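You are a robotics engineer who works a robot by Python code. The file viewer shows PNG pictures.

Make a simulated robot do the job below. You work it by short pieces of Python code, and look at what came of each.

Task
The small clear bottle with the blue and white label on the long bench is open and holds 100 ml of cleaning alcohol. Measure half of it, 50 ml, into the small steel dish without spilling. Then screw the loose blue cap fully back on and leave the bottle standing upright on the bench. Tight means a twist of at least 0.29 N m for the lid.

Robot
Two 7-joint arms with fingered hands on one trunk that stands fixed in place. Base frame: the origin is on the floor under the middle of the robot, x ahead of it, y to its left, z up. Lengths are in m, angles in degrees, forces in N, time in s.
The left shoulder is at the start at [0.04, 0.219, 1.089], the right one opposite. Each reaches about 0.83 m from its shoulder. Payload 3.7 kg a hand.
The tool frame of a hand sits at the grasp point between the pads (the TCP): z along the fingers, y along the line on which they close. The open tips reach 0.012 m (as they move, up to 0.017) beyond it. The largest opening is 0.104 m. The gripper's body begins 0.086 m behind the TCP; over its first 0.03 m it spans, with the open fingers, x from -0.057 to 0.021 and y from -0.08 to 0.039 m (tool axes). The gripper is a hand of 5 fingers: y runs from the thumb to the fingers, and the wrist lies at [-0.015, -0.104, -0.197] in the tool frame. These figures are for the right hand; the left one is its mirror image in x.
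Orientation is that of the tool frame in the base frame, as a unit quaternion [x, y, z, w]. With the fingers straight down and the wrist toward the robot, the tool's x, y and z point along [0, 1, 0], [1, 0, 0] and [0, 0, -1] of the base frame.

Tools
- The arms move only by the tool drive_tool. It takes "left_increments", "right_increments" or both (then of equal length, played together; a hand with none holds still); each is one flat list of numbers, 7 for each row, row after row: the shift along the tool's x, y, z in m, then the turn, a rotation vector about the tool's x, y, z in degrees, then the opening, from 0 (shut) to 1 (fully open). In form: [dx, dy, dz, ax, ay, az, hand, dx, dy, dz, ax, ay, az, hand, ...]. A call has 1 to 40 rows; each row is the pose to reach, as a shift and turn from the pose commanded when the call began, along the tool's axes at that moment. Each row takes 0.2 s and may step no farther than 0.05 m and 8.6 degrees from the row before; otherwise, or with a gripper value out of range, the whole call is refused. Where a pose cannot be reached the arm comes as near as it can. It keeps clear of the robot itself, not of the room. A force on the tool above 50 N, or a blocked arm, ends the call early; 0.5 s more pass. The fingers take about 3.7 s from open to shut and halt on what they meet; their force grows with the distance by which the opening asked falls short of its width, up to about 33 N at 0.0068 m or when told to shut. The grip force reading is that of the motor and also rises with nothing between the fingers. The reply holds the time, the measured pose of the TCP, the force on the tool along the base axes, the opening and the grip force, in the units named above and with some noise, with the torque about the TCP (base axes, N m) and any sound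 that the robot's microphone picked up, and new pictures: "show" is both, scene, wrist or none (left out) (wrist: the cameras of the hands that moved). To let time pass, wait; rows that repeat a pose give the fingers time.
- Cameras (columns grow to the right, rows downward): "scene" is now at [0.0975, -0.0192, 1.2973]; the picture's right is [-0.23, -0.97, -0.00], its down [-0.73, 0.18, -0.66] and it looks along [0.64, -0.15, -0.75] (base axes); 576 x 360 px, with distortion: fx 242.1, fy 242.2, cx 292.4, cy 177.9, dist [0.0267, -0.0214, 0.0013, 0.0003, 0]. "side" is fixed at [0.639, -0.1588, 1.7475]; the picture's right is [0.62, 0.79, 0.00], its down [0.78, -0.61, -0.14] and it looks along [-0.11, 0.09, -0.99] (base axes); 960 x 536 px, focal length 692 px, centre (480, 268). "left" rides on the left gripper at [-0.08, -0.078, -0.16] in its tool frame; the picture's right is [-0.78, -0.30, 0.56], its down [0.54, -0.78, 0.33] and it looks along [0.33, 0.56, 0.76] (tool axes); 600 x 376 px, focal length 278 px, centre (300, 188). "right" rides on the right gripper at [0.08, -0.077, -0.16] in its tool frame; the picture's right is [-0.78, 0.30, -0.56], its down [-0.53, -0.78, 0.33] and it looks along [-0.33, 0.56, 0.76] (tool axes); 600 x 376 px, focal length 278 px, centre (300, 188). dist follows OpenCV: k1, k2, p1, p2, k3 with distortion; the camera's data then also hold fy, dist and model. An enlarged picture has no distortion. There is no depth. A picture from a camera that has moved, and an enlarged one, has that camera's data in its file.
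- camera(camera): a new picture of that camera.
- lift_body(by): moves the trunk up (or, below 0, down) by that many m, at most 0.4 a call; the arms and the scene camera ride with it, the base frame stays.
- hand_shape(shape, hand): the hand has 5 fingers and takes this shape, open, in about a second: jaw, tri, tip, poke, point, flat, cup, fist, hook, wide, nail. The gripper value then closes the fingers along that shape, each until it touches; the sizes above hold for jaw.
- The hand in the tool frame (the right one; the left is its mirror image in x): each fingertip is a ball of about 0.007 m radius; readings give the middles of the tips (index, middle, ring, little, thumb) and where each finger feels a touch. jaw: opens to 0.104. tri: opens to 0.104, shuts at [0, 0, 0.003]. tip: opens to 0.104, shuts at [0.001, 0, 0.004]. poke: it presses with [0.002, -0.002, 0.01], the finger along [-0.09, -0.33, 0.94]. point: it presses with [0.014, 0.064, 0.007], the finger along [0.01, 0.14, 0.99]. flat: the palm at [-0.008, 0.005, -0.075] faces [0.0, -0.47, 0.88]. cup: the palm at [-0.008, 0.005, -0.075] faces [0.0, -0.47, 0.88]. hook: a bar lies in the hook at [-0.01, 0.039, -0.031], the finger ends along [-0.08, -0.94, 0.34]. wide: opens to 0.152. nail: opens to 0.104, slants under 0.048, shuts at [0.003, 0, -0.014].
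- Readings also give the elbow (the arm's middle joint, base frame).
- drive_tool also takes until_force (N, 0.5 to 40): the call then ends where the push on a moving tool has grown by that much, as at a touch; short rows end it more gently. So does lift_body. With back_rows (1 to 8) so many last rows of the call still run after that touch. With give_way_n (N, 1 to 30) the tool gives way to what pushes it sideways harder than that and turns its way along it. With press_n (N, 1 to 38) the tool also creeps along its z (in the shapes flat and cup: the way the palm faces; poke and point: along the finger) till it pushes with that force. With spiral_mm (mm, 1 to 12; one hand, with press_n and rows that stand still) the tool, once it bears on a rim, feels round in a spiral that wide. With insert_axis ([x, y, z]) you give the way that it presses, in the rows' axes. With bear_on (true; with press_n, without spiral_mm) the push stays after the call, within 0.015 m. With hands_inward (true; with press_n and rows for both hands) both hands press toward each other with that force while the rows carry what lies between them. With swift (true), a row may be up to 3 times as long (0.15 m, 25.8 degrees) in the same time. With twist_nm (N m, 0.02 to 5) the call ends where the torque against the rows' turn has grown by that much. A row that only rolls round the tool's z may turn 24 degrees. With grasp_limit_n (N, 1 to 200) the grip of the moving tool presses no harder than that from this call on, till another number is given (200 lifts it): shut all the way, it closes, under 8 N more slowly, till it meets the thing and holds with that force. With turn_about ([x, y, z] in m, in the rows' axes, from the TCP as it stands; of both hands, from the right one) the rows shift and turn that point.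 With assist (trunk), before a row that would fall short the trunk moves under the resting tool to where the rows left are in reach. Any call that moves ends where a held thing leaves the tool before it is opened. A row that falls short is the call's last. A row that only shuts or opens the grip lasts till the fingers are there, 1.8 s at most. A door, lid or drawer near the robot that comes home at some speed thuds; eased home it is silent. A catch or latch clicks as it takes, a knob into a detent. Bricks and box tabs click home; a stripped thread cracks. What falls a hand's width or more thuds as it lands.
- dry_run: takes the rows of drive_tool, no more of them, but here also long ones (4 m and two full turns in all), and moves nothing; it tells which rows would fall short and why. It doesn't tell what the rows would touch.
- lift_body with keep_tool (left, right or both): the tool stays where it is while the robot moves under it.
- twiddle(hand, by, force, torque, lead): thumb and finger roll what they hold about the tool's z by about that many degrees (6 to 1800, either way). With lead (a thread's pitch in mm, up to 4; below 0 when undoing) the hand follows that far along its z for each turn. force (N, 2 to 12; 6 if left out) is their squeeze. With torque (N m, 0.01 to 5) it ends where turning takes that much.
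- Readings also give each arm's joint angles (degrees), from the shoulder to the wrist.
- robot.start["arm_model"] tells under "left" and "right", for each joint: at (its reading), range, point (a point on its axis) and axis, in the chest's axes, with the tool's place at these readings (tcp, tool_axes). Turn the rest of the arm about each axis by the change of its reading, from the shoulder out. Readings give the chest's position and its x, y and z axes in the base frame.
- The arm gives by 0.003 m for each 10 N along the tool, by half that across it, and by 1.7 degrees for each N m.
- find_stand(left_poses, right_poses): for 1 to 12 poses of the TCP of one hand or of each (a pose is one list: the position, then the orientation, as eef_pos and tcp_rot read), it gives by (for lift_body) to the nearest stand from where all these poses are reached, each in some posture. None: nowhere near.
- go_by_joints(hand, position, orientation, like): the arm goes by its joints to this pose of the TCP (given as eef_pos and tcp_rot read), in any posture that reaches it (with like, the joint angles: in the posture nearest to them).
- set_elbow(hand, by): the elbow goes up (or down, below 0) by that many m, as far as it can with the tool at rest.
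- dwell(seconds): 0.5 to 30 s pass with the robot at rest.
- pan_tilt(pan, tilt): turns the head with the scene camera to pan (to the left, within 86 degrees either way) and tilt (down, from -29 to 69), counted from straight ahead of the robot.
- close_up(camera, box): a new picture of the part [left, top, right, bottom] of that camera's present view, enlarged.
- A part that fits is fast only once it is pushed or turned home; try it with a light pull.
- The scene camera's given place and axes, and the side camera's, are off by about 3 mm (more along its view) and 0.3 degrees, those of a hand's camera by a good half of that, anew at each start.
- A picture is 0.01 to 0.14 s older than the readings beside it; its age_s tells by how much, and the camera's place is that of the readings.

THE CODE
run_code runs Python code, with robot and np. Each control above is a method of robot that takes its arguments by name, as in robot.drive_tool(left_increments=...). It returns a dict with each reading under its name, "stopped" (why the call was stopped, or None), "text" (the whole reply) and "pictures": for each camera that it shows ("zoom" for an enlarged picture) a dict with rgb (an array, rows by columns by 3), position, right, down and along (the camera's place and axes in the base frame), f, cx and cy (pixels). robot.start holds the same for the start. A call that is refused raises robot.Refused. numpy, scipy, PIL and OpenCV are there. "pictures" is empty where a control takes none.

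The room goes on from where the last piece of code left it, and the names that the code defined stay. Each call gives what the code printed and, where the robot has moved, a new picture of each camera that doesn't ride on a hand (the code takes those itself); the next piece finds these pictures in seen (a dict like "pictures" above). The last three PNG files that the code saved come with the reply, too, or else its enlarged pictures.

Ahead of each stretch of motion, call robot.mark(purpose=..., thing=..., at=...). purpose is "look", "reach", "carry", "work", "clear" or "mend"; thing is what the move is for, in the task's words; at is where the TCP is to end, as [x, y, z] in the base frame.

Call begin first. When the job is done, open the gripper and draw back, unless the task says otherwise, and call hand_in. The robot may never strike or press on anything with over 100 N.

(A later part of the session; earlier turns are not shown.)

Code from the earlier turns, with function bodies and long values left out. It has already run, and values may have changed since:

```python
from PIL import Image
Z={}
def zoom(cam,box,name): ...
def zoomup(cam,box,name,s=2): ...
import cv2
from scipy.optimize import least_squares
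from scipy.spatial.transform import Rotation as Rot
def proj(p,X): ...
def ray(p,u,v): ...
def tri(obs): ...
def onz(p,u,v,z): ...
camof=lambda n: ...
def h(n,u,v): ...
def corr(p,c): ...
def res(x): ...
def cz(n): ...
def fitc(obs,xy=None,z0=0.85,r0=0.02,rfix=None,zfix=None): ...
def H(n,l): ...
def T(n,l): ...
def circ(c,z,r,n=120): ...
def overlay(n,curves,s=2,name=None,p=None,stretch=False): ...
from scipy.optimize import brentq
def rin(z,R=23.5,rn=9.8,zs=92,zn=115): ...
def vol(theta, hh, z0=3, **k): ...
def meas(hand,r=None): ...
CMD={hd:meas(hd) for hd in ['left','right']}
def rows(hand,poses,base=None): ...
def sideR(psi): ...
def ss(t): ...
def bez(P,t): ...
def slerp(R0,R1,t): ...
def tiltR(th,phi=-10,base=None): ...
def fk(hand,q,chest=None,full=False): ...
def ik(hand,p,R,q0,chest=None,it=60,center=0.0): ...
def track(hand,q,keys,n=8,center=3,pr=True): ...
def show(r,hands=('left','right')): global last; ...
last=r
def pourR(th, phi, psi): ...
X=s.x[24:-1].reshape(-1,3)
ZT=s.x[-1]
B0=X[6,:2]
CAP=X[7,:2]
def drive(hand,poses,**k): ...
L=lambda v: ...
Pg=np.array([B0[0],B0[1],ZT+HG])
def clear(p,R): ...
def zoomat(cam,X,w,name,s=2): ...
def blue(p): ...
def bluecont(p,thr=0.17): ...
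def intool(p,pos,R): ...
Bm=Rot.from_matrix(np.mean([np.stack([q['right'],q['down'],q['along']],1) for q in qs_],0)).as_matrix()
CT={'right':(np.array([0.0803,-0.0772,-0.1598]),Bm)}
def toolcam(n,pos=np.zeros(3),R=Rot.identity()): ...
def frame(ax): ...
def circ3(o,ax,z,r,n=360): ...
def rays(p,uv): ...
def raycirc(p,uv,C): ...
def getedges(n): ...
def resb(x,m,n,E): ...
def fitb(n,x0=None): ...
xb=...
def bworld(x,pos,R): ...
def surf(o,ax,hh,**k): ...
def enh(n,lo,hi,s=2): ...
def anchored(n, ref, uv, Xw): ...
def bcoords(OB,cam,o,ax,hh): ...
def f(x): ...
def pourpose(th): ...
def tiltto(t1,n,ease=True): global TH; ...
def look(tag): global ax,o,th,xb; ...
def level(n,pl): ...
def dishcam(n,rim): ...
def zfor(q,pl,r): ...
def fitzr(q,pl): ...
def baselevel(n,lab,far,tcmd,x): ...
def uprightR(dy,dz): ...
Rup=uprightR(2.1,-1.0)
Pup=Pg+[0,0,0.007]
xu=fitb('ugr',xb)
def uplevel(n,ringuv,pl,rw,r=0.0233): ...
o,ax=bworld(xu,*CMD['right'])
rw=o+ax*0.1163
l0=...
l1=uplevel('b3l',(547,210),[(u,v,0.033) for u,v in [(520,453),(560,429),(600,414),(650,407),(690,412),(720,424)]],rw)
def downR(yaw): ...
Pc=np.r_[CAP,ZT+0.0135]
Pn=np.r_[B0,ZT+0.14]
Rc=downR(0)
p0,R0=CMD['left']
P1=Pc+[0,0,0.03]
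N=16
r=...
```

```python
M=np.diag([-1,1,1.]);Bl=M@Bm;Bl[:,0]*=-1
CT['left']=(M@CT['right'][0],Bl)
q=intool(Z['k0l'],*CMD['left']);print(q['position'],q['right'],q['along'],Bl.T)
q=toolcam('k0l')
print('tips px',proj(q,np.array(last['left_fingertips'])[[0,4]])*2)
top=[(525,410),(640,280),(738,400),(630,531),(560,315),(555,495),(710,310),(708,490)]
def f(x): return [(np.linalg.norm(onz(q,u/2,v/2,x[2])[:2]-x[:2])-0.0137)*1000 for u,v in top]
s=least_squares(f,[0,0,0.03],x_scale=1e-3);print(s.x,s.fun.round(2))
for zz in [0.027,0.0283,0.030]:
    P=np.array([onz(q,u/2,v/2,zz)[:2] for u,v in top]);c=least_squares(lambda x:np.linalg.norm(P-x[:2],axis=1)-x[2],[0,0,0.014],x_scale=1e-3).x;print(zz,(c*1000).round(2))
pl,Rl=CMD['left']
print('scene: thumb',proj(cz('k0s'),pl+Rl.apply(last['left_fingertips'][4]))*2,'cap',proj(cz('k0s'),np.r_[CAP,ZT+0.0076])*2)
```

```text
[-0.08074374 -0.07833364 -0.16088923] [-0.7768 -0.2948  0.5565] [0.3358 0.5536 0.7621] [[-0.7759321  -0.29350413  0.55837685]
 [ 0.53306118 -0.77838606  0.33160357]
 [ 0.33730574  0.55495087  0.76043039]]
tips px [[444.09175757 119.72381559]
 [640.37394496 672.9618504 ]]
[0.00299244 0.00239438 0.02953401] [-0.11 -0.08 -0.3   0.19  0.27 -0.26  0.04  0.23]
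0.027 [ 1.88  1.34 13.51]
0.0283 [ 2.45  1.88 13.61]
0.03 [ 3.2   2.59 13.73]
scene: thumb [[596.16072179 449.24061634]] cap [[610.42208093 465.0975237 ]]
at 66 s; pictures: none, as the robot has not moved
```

```python
p0,_=CMD['left'];Pc2=p0+[0.0022,0.002,-0.031];N=5
robot.mark(purpose='reach',thing='loose blue cap',at=L(Pc2))
r=drive('left',[(p0+(Pc2-p0)*ss(i/N),Rc,0.45-0.08*i/N) for i in range(1,N+1)])
print(r['left_fingertips'])
LB=[205,165,355,285]
zoomup('left',LB,'k1l')
zoomat('scene',np.r_[CAP,ZT+0.04],96,'k1s')
```

```text
t 67.0 stopped None
left [0.6622, 0.0308, 0.8138] [0.707, 0.707, 0.0, 0.0] F [0.0, 0.7, -0.2] T [0.01, 0.02, 0.0] w 0.0356 gf 0.1 q [79.9, 10.2, -86.6, 59.8, 49.8, -64.0, 57.9]
  right_touch [[0.0072, 0.0224, 0.0032], [-0.0101, 0.0221, 0.0046], [-0.0284, 0.0216, 0.0009], [-0.0407, 0.0187, -0.011], [0.0005, -0.0258, 0.0036]]
  left joints allow a turn about the tool's z of [70.0, -50.0]
[[0.0003, 0.0264, 0.0044], [0.0087, -0.0043, -0.0465], [0.0252, -0.0072, -0.0552], [0.037, -0.008, -0.061], [-0.0002, -0.0271, 0.0026]]
k1l (376, 600, 3) 870.1 362.7 72.1
k1s (358, 576, 3) 1449.1 659.9 393.8
at 67 s; pictures: scene, side, k1l.png, k1s.png
```

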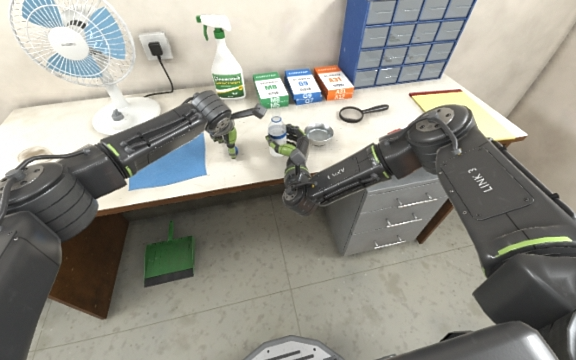

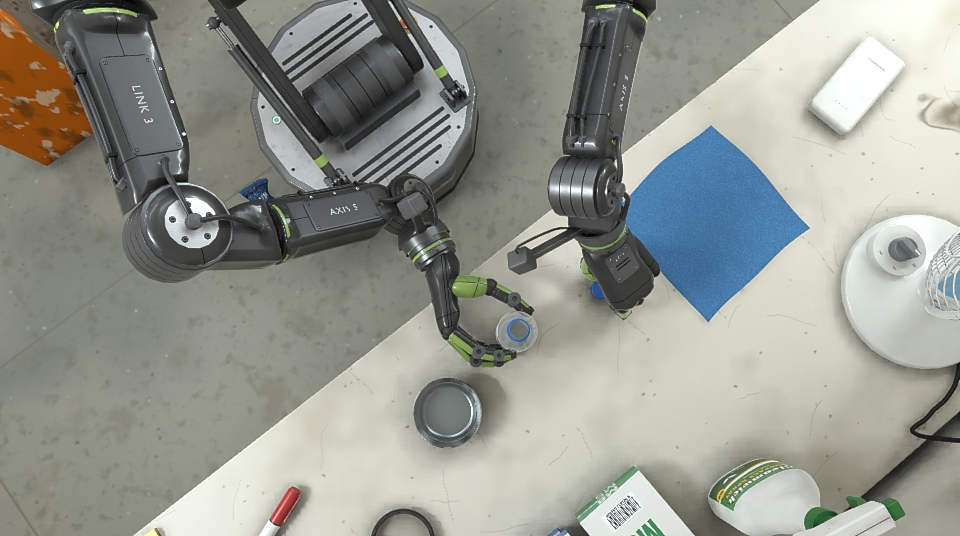

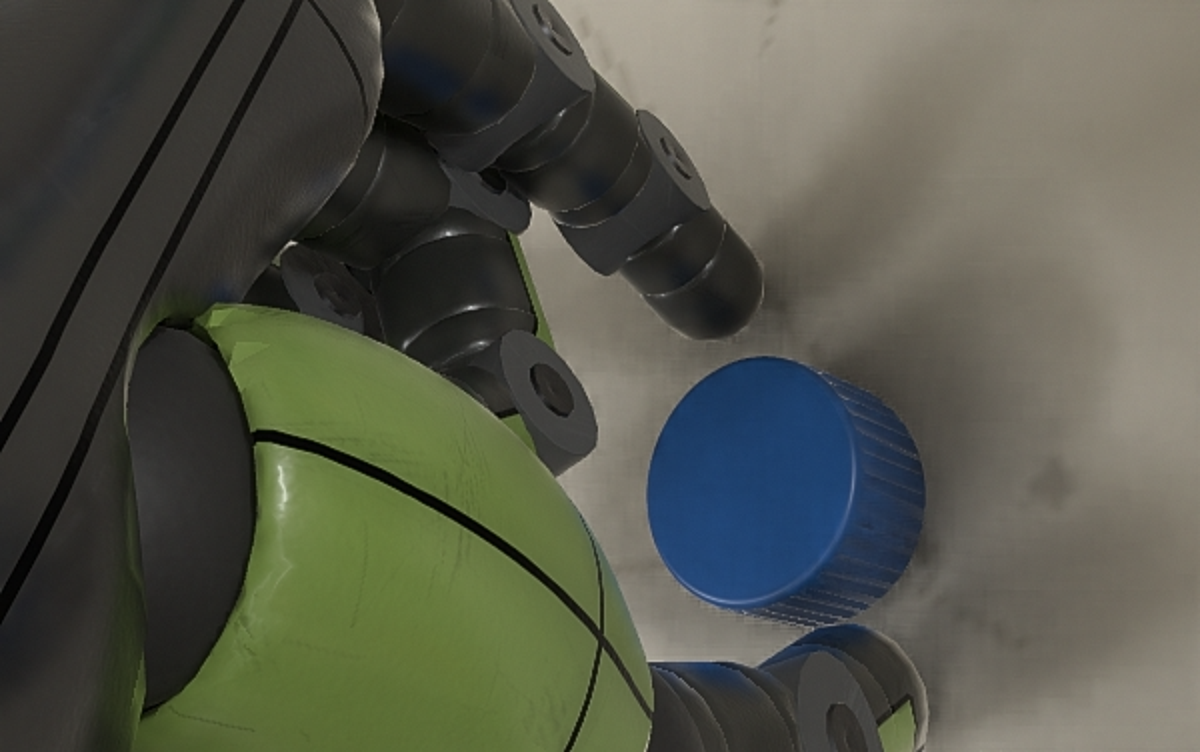

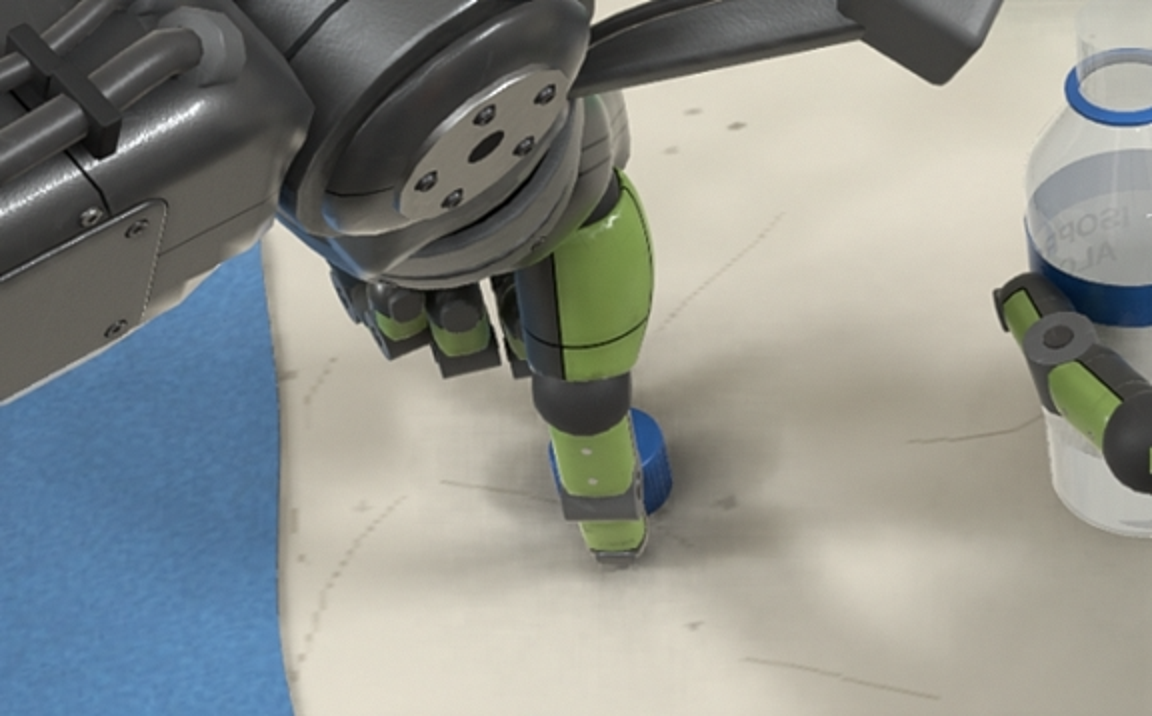

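```python
def capsil(p,c,ax,R=0.01395,Hc=0.0150):
    P=np.vstack([circ3(c,ax,0,R-0.0008,90),circ3(c,ax,0.0008,R,90),circ3(c,ax,Hc,R,90)])
    from scipy.spatial import ConvexHull
    return ConvexHull(proj(p,P)).equations
def fitcap(n,free=True,x0=(0,0,-0.002,0,0),pr=True):
    p=toolcam(n);cs=bluecont(Z[n],0.12);c=max(cs,key=lambda c:cv2.contourArea(c.astype(np.float32)))[::5]
    def f(x):
        ax=np.array([x[3],x[4],1]) if free else np.array([0,0,1.]);E=capsil(p,x[:3],ax)
        return (c@E[:,:2].T+E[:,2]).max(1)
    x=np.array(x0,float)
    for fs in [2,0.5]:
        s=least_squares(f,x,x_scale=[1e-3]*3+[.05]*2,loss='cauchy',f_scale=fs);x=s.x
    print(n,'top',(x[:3]*1000).round(2),'tilt',np.degrees(x[3:]).round(1),'res',np.median(abs(s.fun)).round(2));return x
xc=fitcap('k1l',False);fitcap('k1l')
print('tips px',proj(toolcam('k1l'),np.array(last['left_fingertips'])[[0,4]])*2)
if abs(xc[0])<0.0015:
    r=drive('left',[(Pc2,Rc,0.0)],grasp_limit_n=9);print(r['left_fingertips'])
    zoomup('left',LB,'k2l');fitcap('k2l',False);fitcap('k2l')
```

```text
k1l top [ 1.92  0.39 -0.04] tilt [0. 0.] res 0.61
k1l top [1.78 0.05 0.36] tilt [1.7 3.9] res 0.66
tips px [[710.88821708 287.51580526]
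 [856.13956707 709.6623483 ]]
at 67 s; pictures: none, as the robot has not moved
```

```python
qs=cz('k1s');cc=np.r_[CAP,ZT+0.0076]
print(proj(qs,[cc,cc+[-0.027,0,0.003],cc+[-0.027,-0.001,0.003],cc+[-0.034,0,0.0]])*2)
a=Z['k1s']['rgb'][190:300,250:360];Image.fromarray(cv2.resize(a,None,fx=8,fy=8,interpolation=cv2.INTER_CUBIC)).save('crop.png')
q=toolcam('k1l');top=[(647,495),(765,356),(856,462),(738,610),(690,385),(668,572),(830,381),(820,565)]
for zz in [-0.003,-0.002,-0.001,0]:
    P=np.array([onz(q,u/2,v/2,zz)[:2] for u,v in top]);c=least_squares(lambda x:np.linalg.norm(P-x[:2],axis=1)-x[2],[0,0,0.014],x_scale=1e-3).x;print(zz,(c*1000).round(2))
overlay('k1l',[circ3(xc[:3],np.array([0,0,1.]),z,0.01395,60) for z in [0.0008,0.015]],p=q)
# height of the camera over the bench from two bench marks
print(tri([(toolcam('k1l',*CMD['left']),1052/2,482/2),(cz('cs'),703/2,410/2),(cz('cr'),720/2,573/2)]),X[1])
```

```text
[[610.6978999  464.69744856]
 [616.54386389 529.45023403]
 [620.73065804 528.79828054]
 [620.93736315 558.16468614]]
-0.003 [ 0.16 -1.18 13.73]
-0.002 [ 0.67 -0.7  13.82]
-0.001 [ 1.19 -0.22 13.91]
0 [ 1.7   0.26 13.99]
(array([0.64956501, 0.00407013, 0.79981001]), [array([-0.3, -1.3, -0.5]), array([0.1, 0.7, 0.1]), array([0.2, 0.6, 0.4])]) [0.64853016 0.00326033 0.80042083]
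at 67 s; pictures: crop.png, k1l_o.png
```

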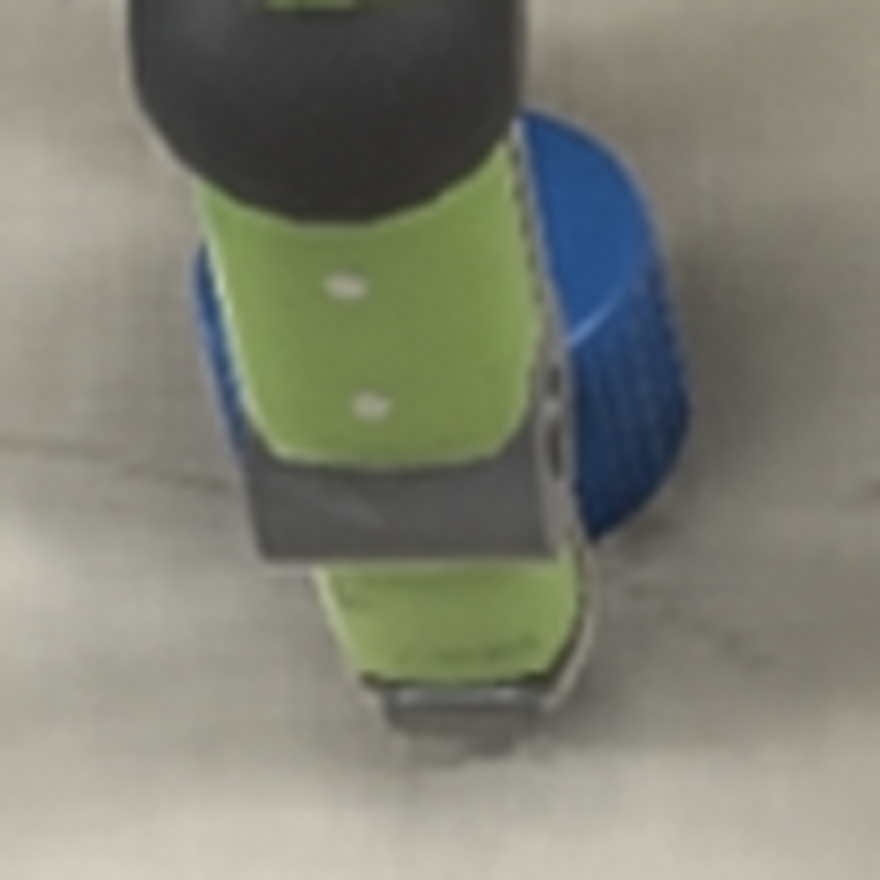

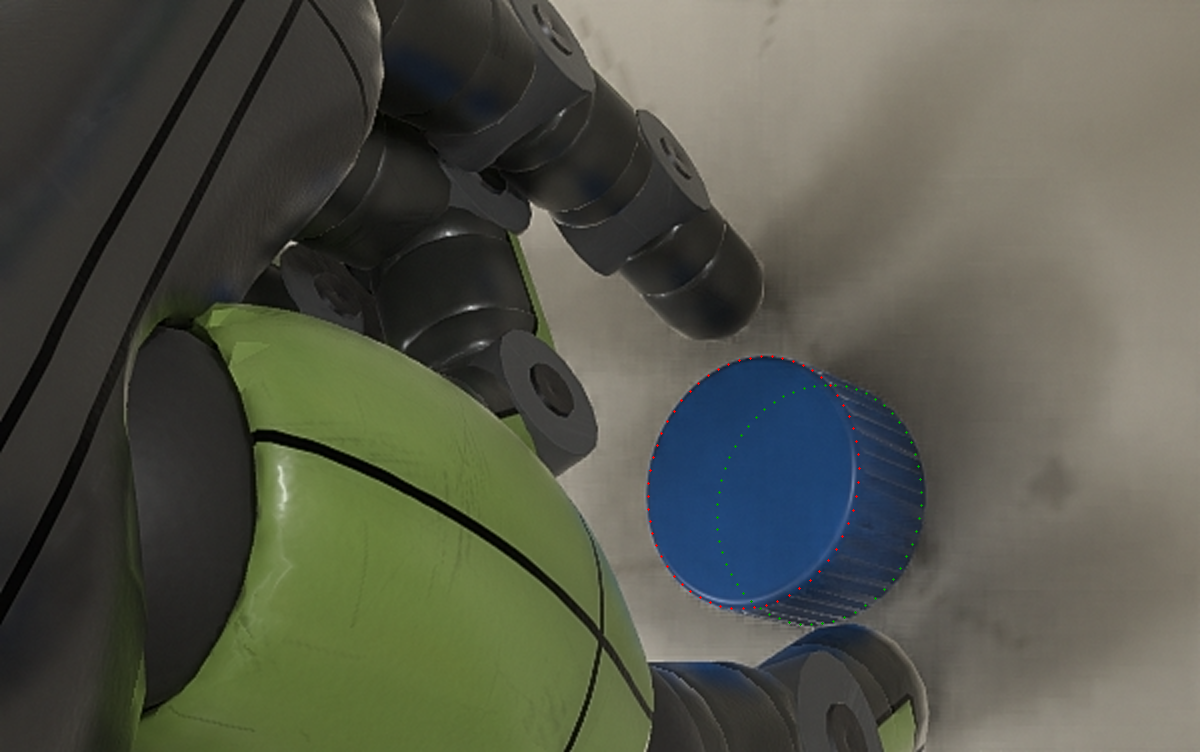

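```python
r=drive('left',[(Pc2,Rc,0.0)],grasp_limit_n=9);print(r['left_fingertips'])
zoomup('left',LB,'k2l');fitcap('k2l',False);fitcap('k2l')
zoomup('right',[205,160,345,265],'vgr');xu=fitb('vgr',xb)
zoom('side',[436,288,596,378],'b4t')
c=max(bluecont(Z['b4t']),key=lambda c:-np.linalg.norm(c.mean(0)-[490,260])+len(c)*0.1);print(c.mean(0),onz(cz('b4t'),*c.mean(0),ZT+0.1163))
o,ax=bworld(xu,*CMD['right']);print(o+ax*0.1163,ax)
```

```text
t 68.3 stopped None
left [0.6621, 0.0311, 0.8139] [0.706, 0.708, 0.0, 0.0] F [1.0, -0.6, 0.8] T [-0.03, -0.02, -0.01] w 0.0221 gf 8.6 q [79.9, 10.2, -86.6, 59.9, 49.8, -64.0, 57.9]
  left_mean force [0.1, -0.09, 0.07]
  left_touch [[0.0002, 0.0117, 0.0043], None, None, None, [0.0001, -0.0143, 0.0022]]
  right_mean force [-0.02, 0.34, 2.83]
  right_touch [[0.0066, 0.023, 0.0032], [-0.0116, 0.0219, 0.0041], [-0.0271, 0.0224, -0.0008], [-0.0417, 0.0195, -0.01], [0.001, -0.0262, 0.0033]]
  left joints allow a turn about the tool's z of [70.0, -50.0]
[[-0.0001, 0.0169, 0.0039], [0.0087, -0.0035, -0.0512], [0.0256, -0.0066, -0.0601], [0.0367, -0.0075, -0.0664], [0.0002, -0.0198, 0.0025]]
k2l (376, 600, 3) 870.1 362.7 72.1
k2l top [ 1.13  0.49 -1.87] tilt [0. 0.] res 0.43
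k2l top [ 1.    0.31 -1.7 ] tilt [1.2 1.6] res 0.38
vgr (376, 600, 3) 994.4 389.5 100.3
vgr [-68.1  -2.8   0.7] [ 1.95 -1.41] 0.031
b4t (536, 960, 3) 4123.2 265.6 -119.1
[494.51515152 251.48626894] [ 0.63431848 -0.10120904  0.91671077]
[ 0.63342329 -0.10246371  0.91593055] [-0.00750499 -0.00136874  0.9999709 ]
at 68 s; pictures: scene, side, k2l.png, vgr.png, b4t.png
```

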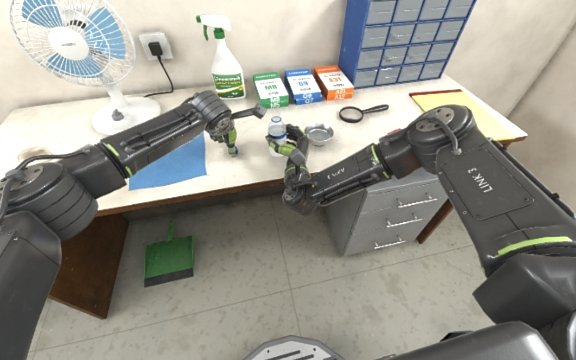

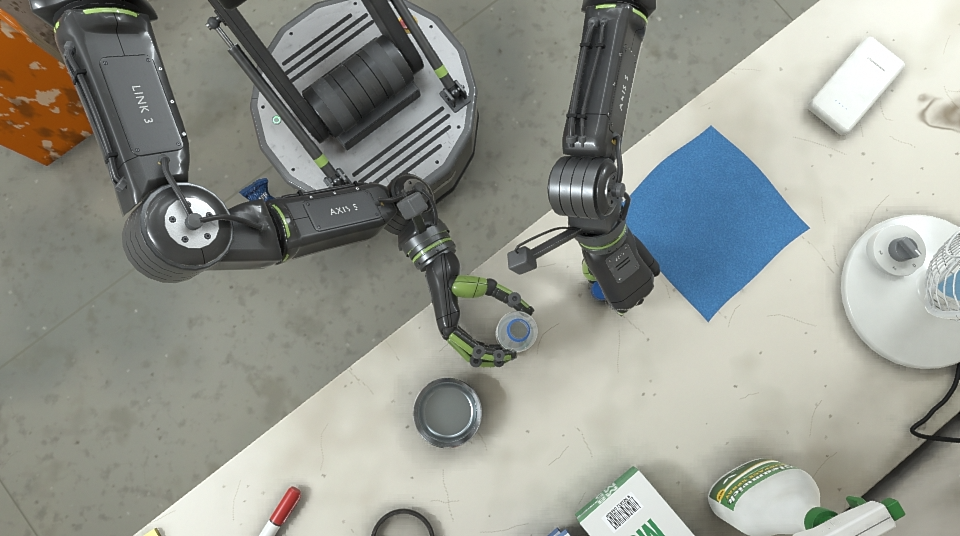

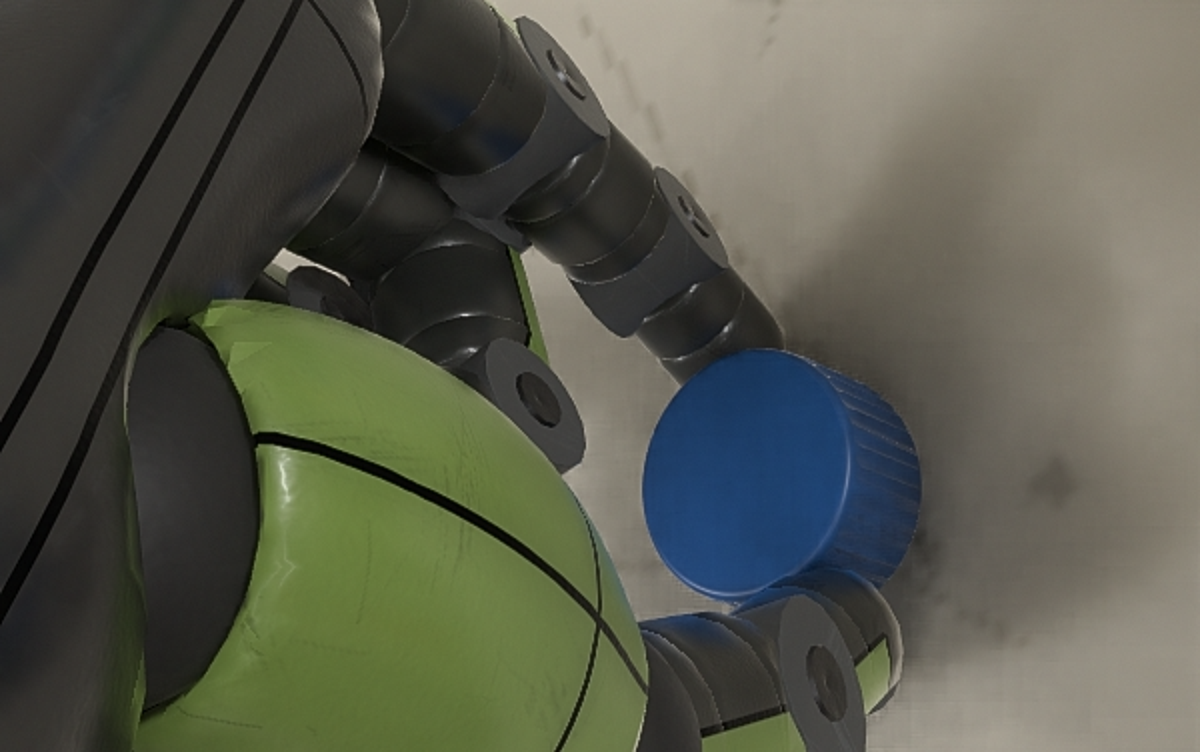

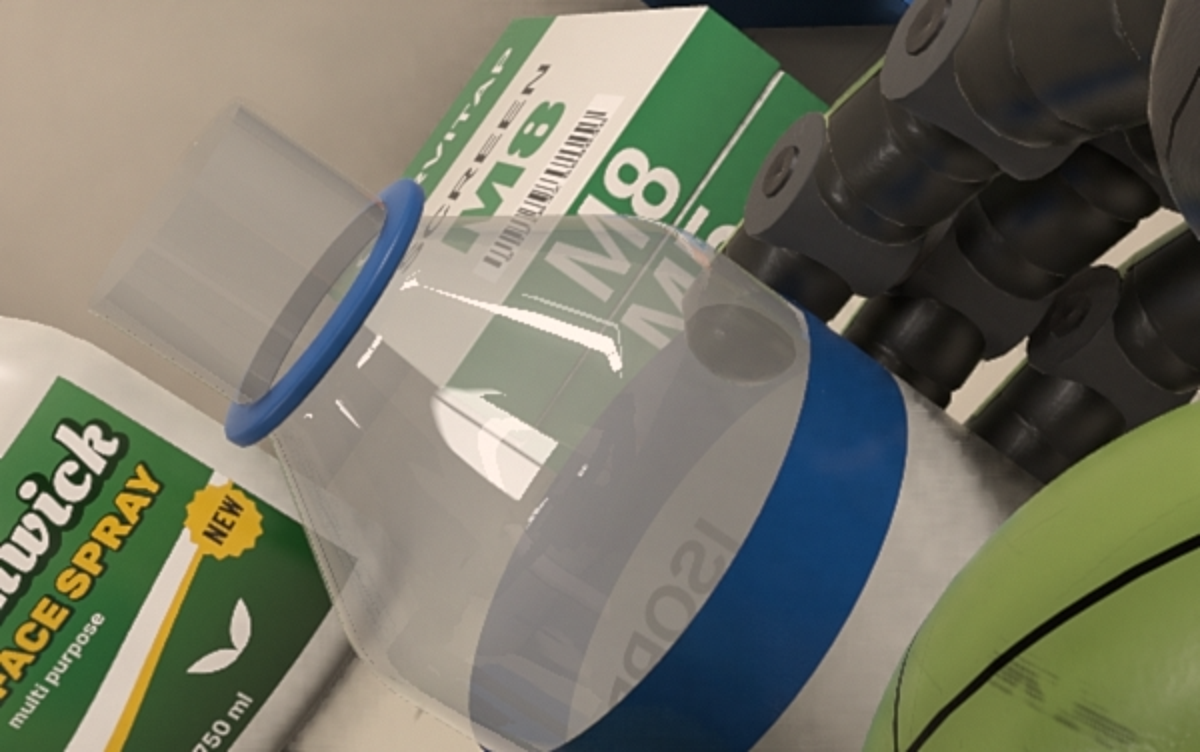

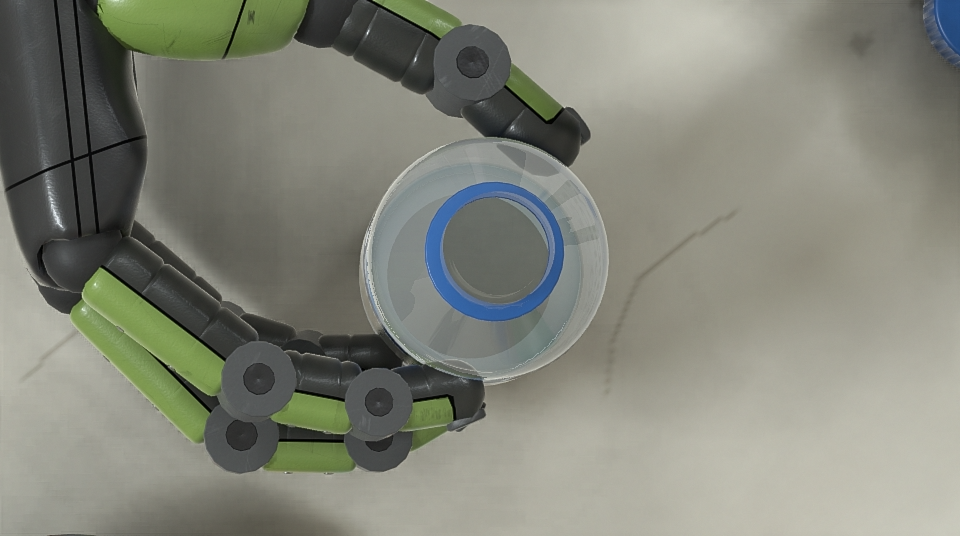

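```python
Pn=np.array([0.6355,-0.100,0.9525])
robot.mark(purpose='carry',thing='loose blue cap',at=L(Pn))
r=drive('right',[(*CMD['right'],0.0)],grasp_limit_n=25)
p0,_=CMD['left'];N=18
path=[(bez([p0,p0+[0,0,0.15],Pn+[0.005,0.04,0.05],Pn],ss(i/N)),Rc,0.0) for i in range(1,N+1)]
print([(round(np.linalg.norm(p[:2]-B0)*1000),round((p[2]-0.0135-ZT)*1000)) for p,_,_ in path])
r=drive('left',path,grasp_limit_n=9)
zoomup('left',[235,175,385,285],'n0l');
RB=[170,135,310,240]
zoomup('right',RB,'n0r')
zoomup('side',[436,288,596,378],'n0t',1)
```

```text
t 69.0 stopped None
right [0.6367, -0.1024, 0.8689] [0.687, 0.199, 0.679, -0.168] F [0.0, -0.1, 3.1] T [-0.01, -0.01, 0.01] w 0.0379 gf 25.1 q [83.6, 22.2, -127.5, 92.7, -14.7, -84.9, -142.9]
  left_mean force [0.31, -0.1, 0.05]
  left_touch [[0.0002, 0.0128, 0.0043], None, None, None, [-0.0014, -0.0157, 0.0037]]
  right_mean force [-0.12, 0.0, 3.27]
  right_touch [[0.0059, 0.0232, 0.0044], [-0.0103, 0.0222, 0.004], [-0.0276, 0.0217, -0.0003], [-0.0408, 0.0195, -0.0101], [0.0008, -0.0253, 0.0023]]
  right joints allow a turn about the tool's z of [110.0, -60.0]
[(137, 3), (136, 14), (135, 31), (132, 51), (128, 72), (120, 94), (110, 114), (98, 131), (85, 144), (70, 153), (56, 158), (42, 159), (30, 157), (20, 153), (12, 148), (7, 143), (3, 140), (2, 139)]
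t 73.0 stopped None
left [0.6357, -0.1011, 0.9524] [0.706, 0.708, 0.0, -0.002] F [0.1, 0.1, -0.5] T [-0.01, 0.07, -0.01] w 0.0217 gf 8.6 q [95.4, -10.2, -85.8, 45.1, 60.6, -75.4, 58.0]
  left_touch [[-0.0003, 0.0121, 0.0042], None, None, None, [-0.0008, -0.0154, 0.0032]]
  right_touch [[0.0054, 0.0234, 0.0042], [-0.0103, 0.0219, 0.0034], [-0.0276, 0.0216, -0.0006], [-0.0421, 0.0186, -0.0103], [0.0005, -0.0255, 0.0028]]
  left joints allow a turn about the tool's z of [60.0, -20.0]
n0l (376, 600, 3) 949.2 265.8 44.4
n0r (376, 600, 3) 994.4 514.9 189.8
n0t (536, 960, 3) 4123.2 265.6 -119.1
at 73 s; pictures: scene, side, n0l.png, n0r.png, n0t.png
```

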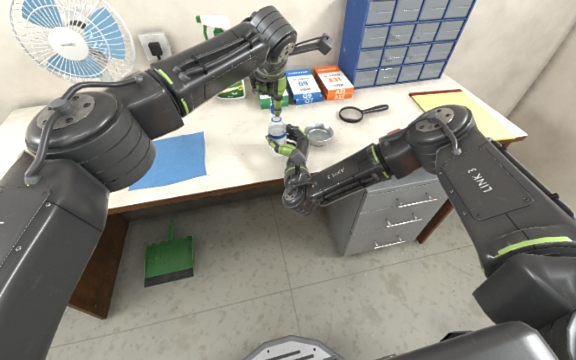

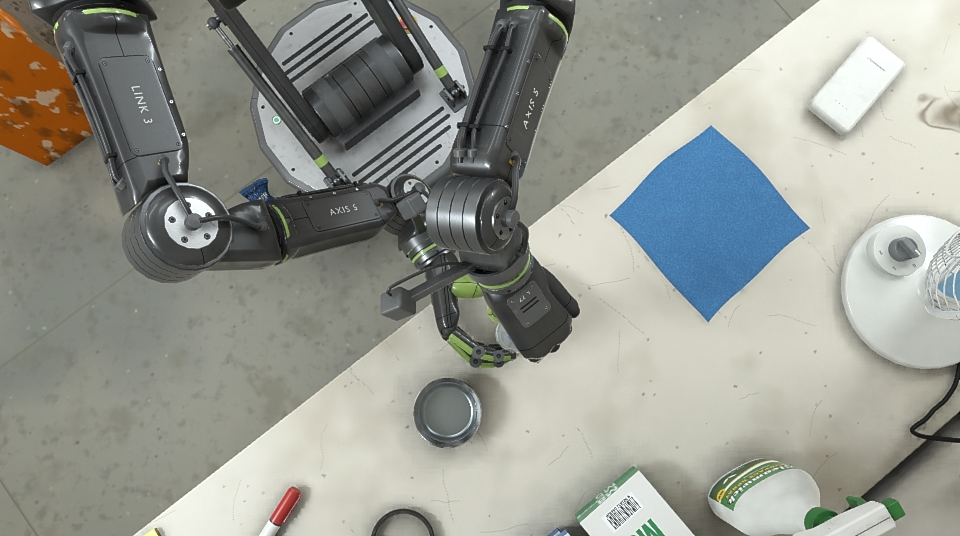

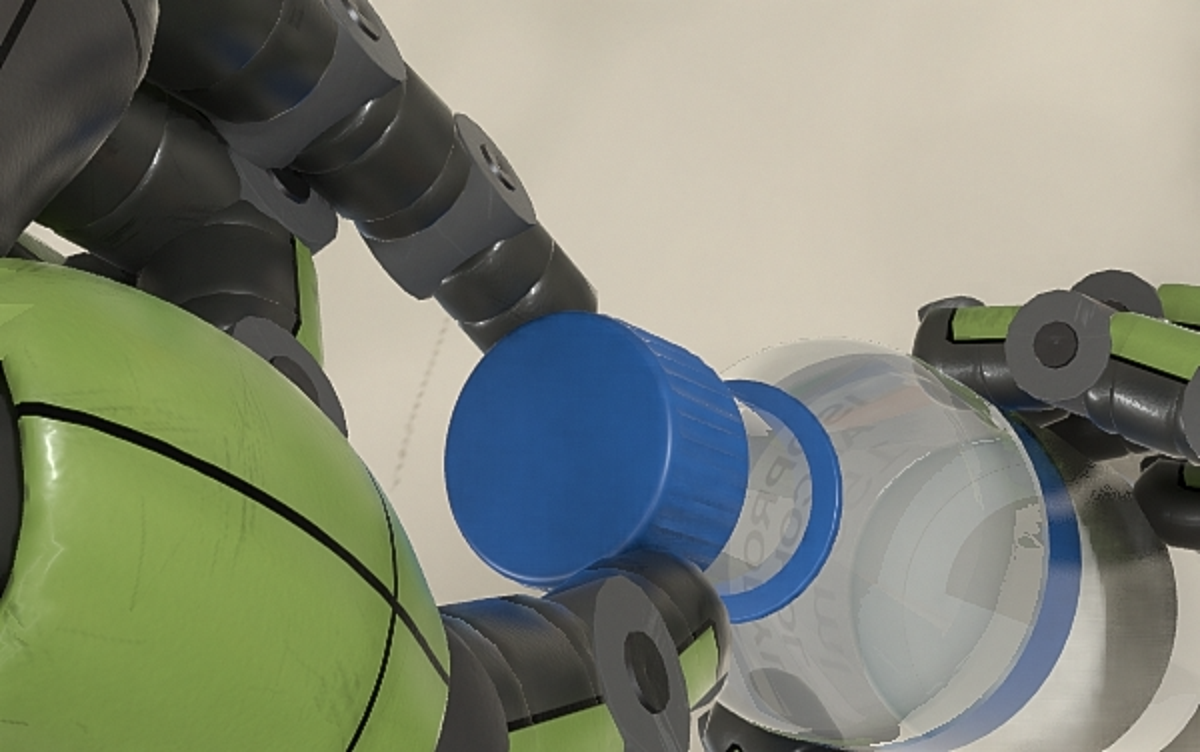

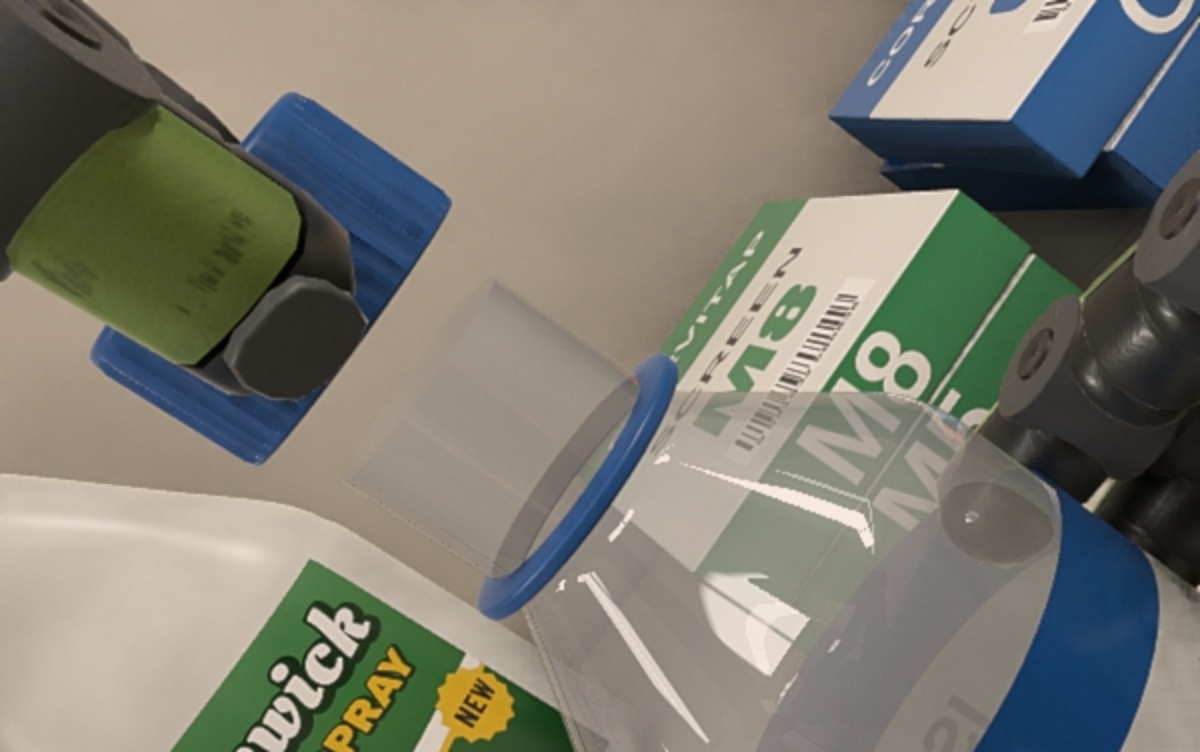

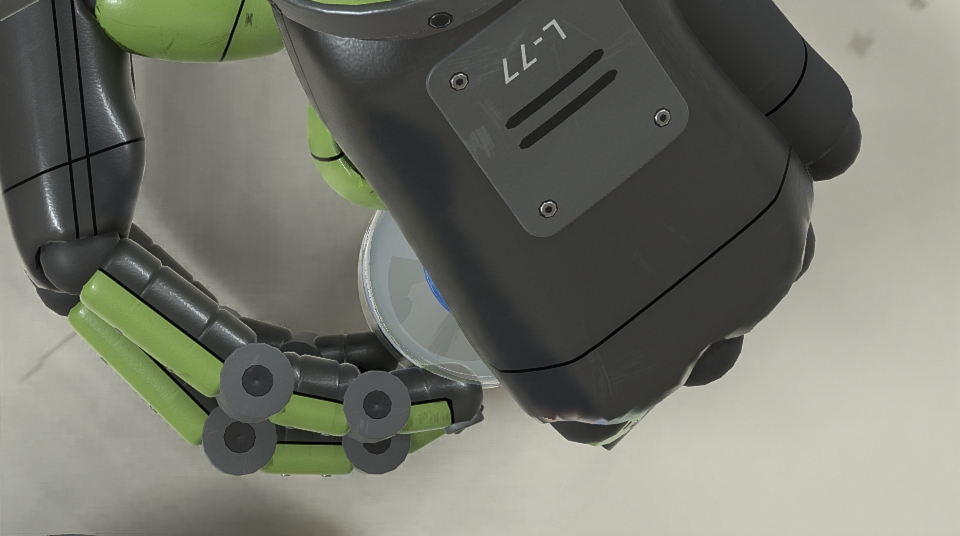

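```python
qr=toolcam('n0r',*CMD['right']);ql=toolcam('n0l',*CMD['left'])
def onx(p,u,v,x=0.635):
    o_,d=ray(p,u/2,v/2);return o_+d*(x-o_[0])/d[0]
for nm,pp in [('cap top',[(290,90),(88,361)]),('cap bot',[(454,202),(257,465)]),('mouth',[(492,279),(345,483)]),('ring',[(670,357),(487,616)])]:
    a,b=[onx(qr,*x) for x in pp];print(nm,((a+b)/2*1000).round(1),'w',round(np.linalg.norm(a-b)*1000,1),'roll',round(np.degrees(np.arctan2((b-a)[2],(b-a)[1])),1))
top=[(444,462),(575,311),(671,430),(545,587),(490,346),(468,547),(640,335),(630,540)]
ring=[(740,380),(800,403),(835,455),(842,495),(828,555),(790,602),(740,622)]
bot=[(722,378),(742,420),(748,460),(738,515),(710,563)]
for nm,pl,zs in [('top',top,[0.953,0.954,0.955]),('bot',bot,[0.939,0.940]),('ring',ring,[0.916,0.917])]:
    for zz in zs:
        P=np.array([onz(ql,u/2,v/2,zz)[:2] for u,v in pl]);rr={'top':0.0137,'bot':0.014,'ring':0.014}[nm]
        c=least_squares(lambda x:np.linalg.norm(P-x[:2],axis=1)-rr,[0.635,-0.1],x_scale=1e-3);print(nm,zz,(c.x*1000).round(2),(c.fun*1000).round(1))
zoomup('scene',[235,85,321,139],'n0s')
```

```text
cap top [ 635.  -103.1  954.2] w 27.7 roll -0.4
cap bot [ 635.  -103.2  938.4] w 27.7 roll 0.4
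mouth [ 635.  -102.8  931.8] w 21.5 roll -0.4
ring [ 635.  -102.8  915.1] w 28.0 roll -0.3
top 0.953 [636.5  -98.66] [0.  0.1 0.  0.5 0.3 0.3 0.6 0. ]
top 0.954 [636.02 -99.17] [-0.1 -0.  -0.1  0.4  0.2  0.2  0.5 -0.1]
top 0.955 [635.53 -99.68] [-0.1 -0.1 -0.2  0.3  0.1  0.1  0.4 -0.2]
bot 0.939 [636.07 -99.32] [ 0.1 -0.1 -0.  -0.   0. ]
bot 0.94 [635.66 -99.7 ] [ 0.  -0.1  0.  -0.   0. ]
ring 0.916 [636.8  -99.24] [ 0.  -0.1 -0.   0.1  0.   0.  -0.1]
ring 0.917 [636.44 -99.57] [-0.  -0.2 -0.   0.1  0.1 -0.  -0.2]
n0s (358, 576, 3) 1610.9 383.3 616.7
at 73 s; pictures: n0s.png
```

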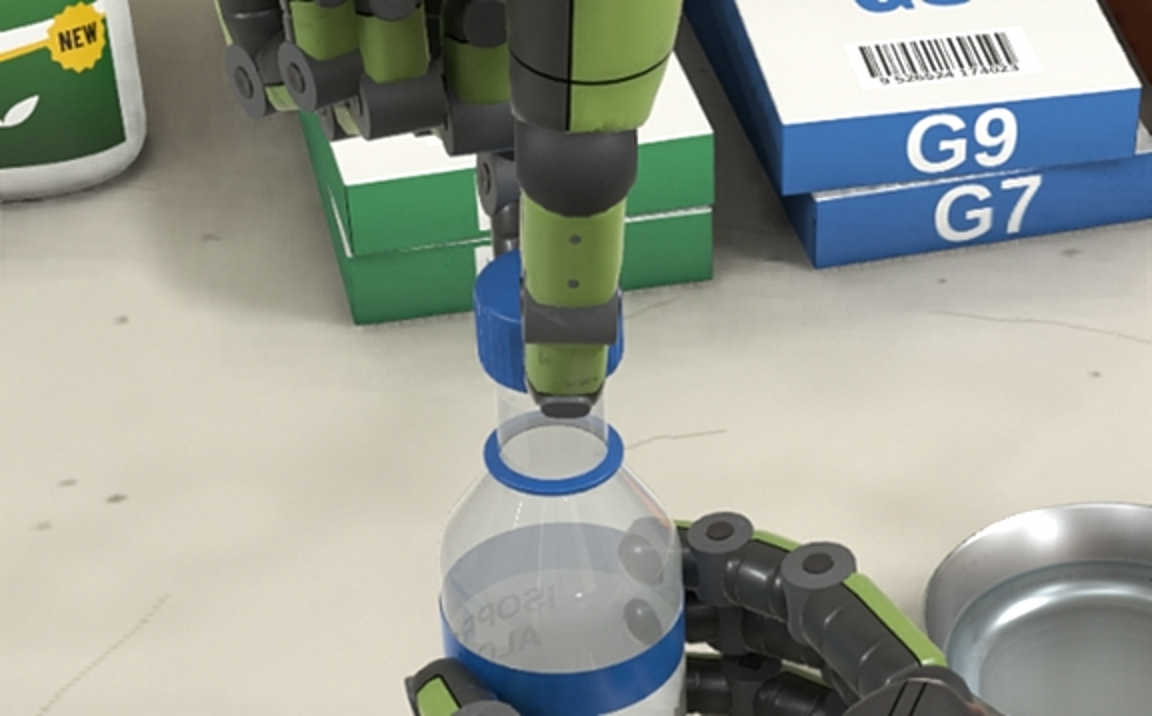

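```python
p0,_=CMD['left'];pa=p0+[0.0006,0.0003,0]
robot.mark(purpose='carry',thing='loose blue cap',at=L(pa-[0,0,0.016]))
r=drive('left',[(pa-[0,0,d],Rc,0.0) for d in [0.002,0.004,0.006,0.008,0.010,0.0115,0.013,0.014,0.015,0.016,0.017,0.018,0.019,0.020,0.021]],until_force=3,grasp_limit_n=9)
print(r['right_wrist_force'])
zoomup('left',[235,175,385,285],'n1l');zoomup('right',RB,'n1r')
```

```text
t 74.9 stopped stopped in row 7 (left hand): the force on the tool changed by as much as was asked; the commanded pose now lies on the row's line, as far along as the tool got
left [0.6357, -0.101, 0.9458] [0.707, 0.707, 0.001, -0.001] F [0.0, 0.2, 1.1] T [-0.02, -0.01, 0.02] w 0.023 gf 8.7 q [94.6, -10.0, -85.9, 45.5, 59.9, -74.9, 58.4]
  left_touch [[-0.0001, 0.0118, 0.0042], None, None, None, [0.0, -0.0146, 0.0014]]
  right_touch [[0.0058, 0.0219, 0.0047], [-0.0123, 0.0217, 0.0036], [-0.0281, 0.0221, 0.0006], [-0.0424, 0.018, -0.0095], [0.0012, -0.0248, 0.0029]]
  left joints allow a turn about the tool's z of [60.0, -20.0]
  stopped in row 7 (left hand) the force on the tool changed by as much as was asked; the commanded pose now lies on the row's line, as far along as the tool got
[-0.7, 0.8, 1.8]
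n1l (376, 600, 3) 949.2 265.8 44.4
n1r (376, 600, 3) 994.4 514.9 189.8
at 75 s; pictures: scene, side, n1l.png, n1r.png
```

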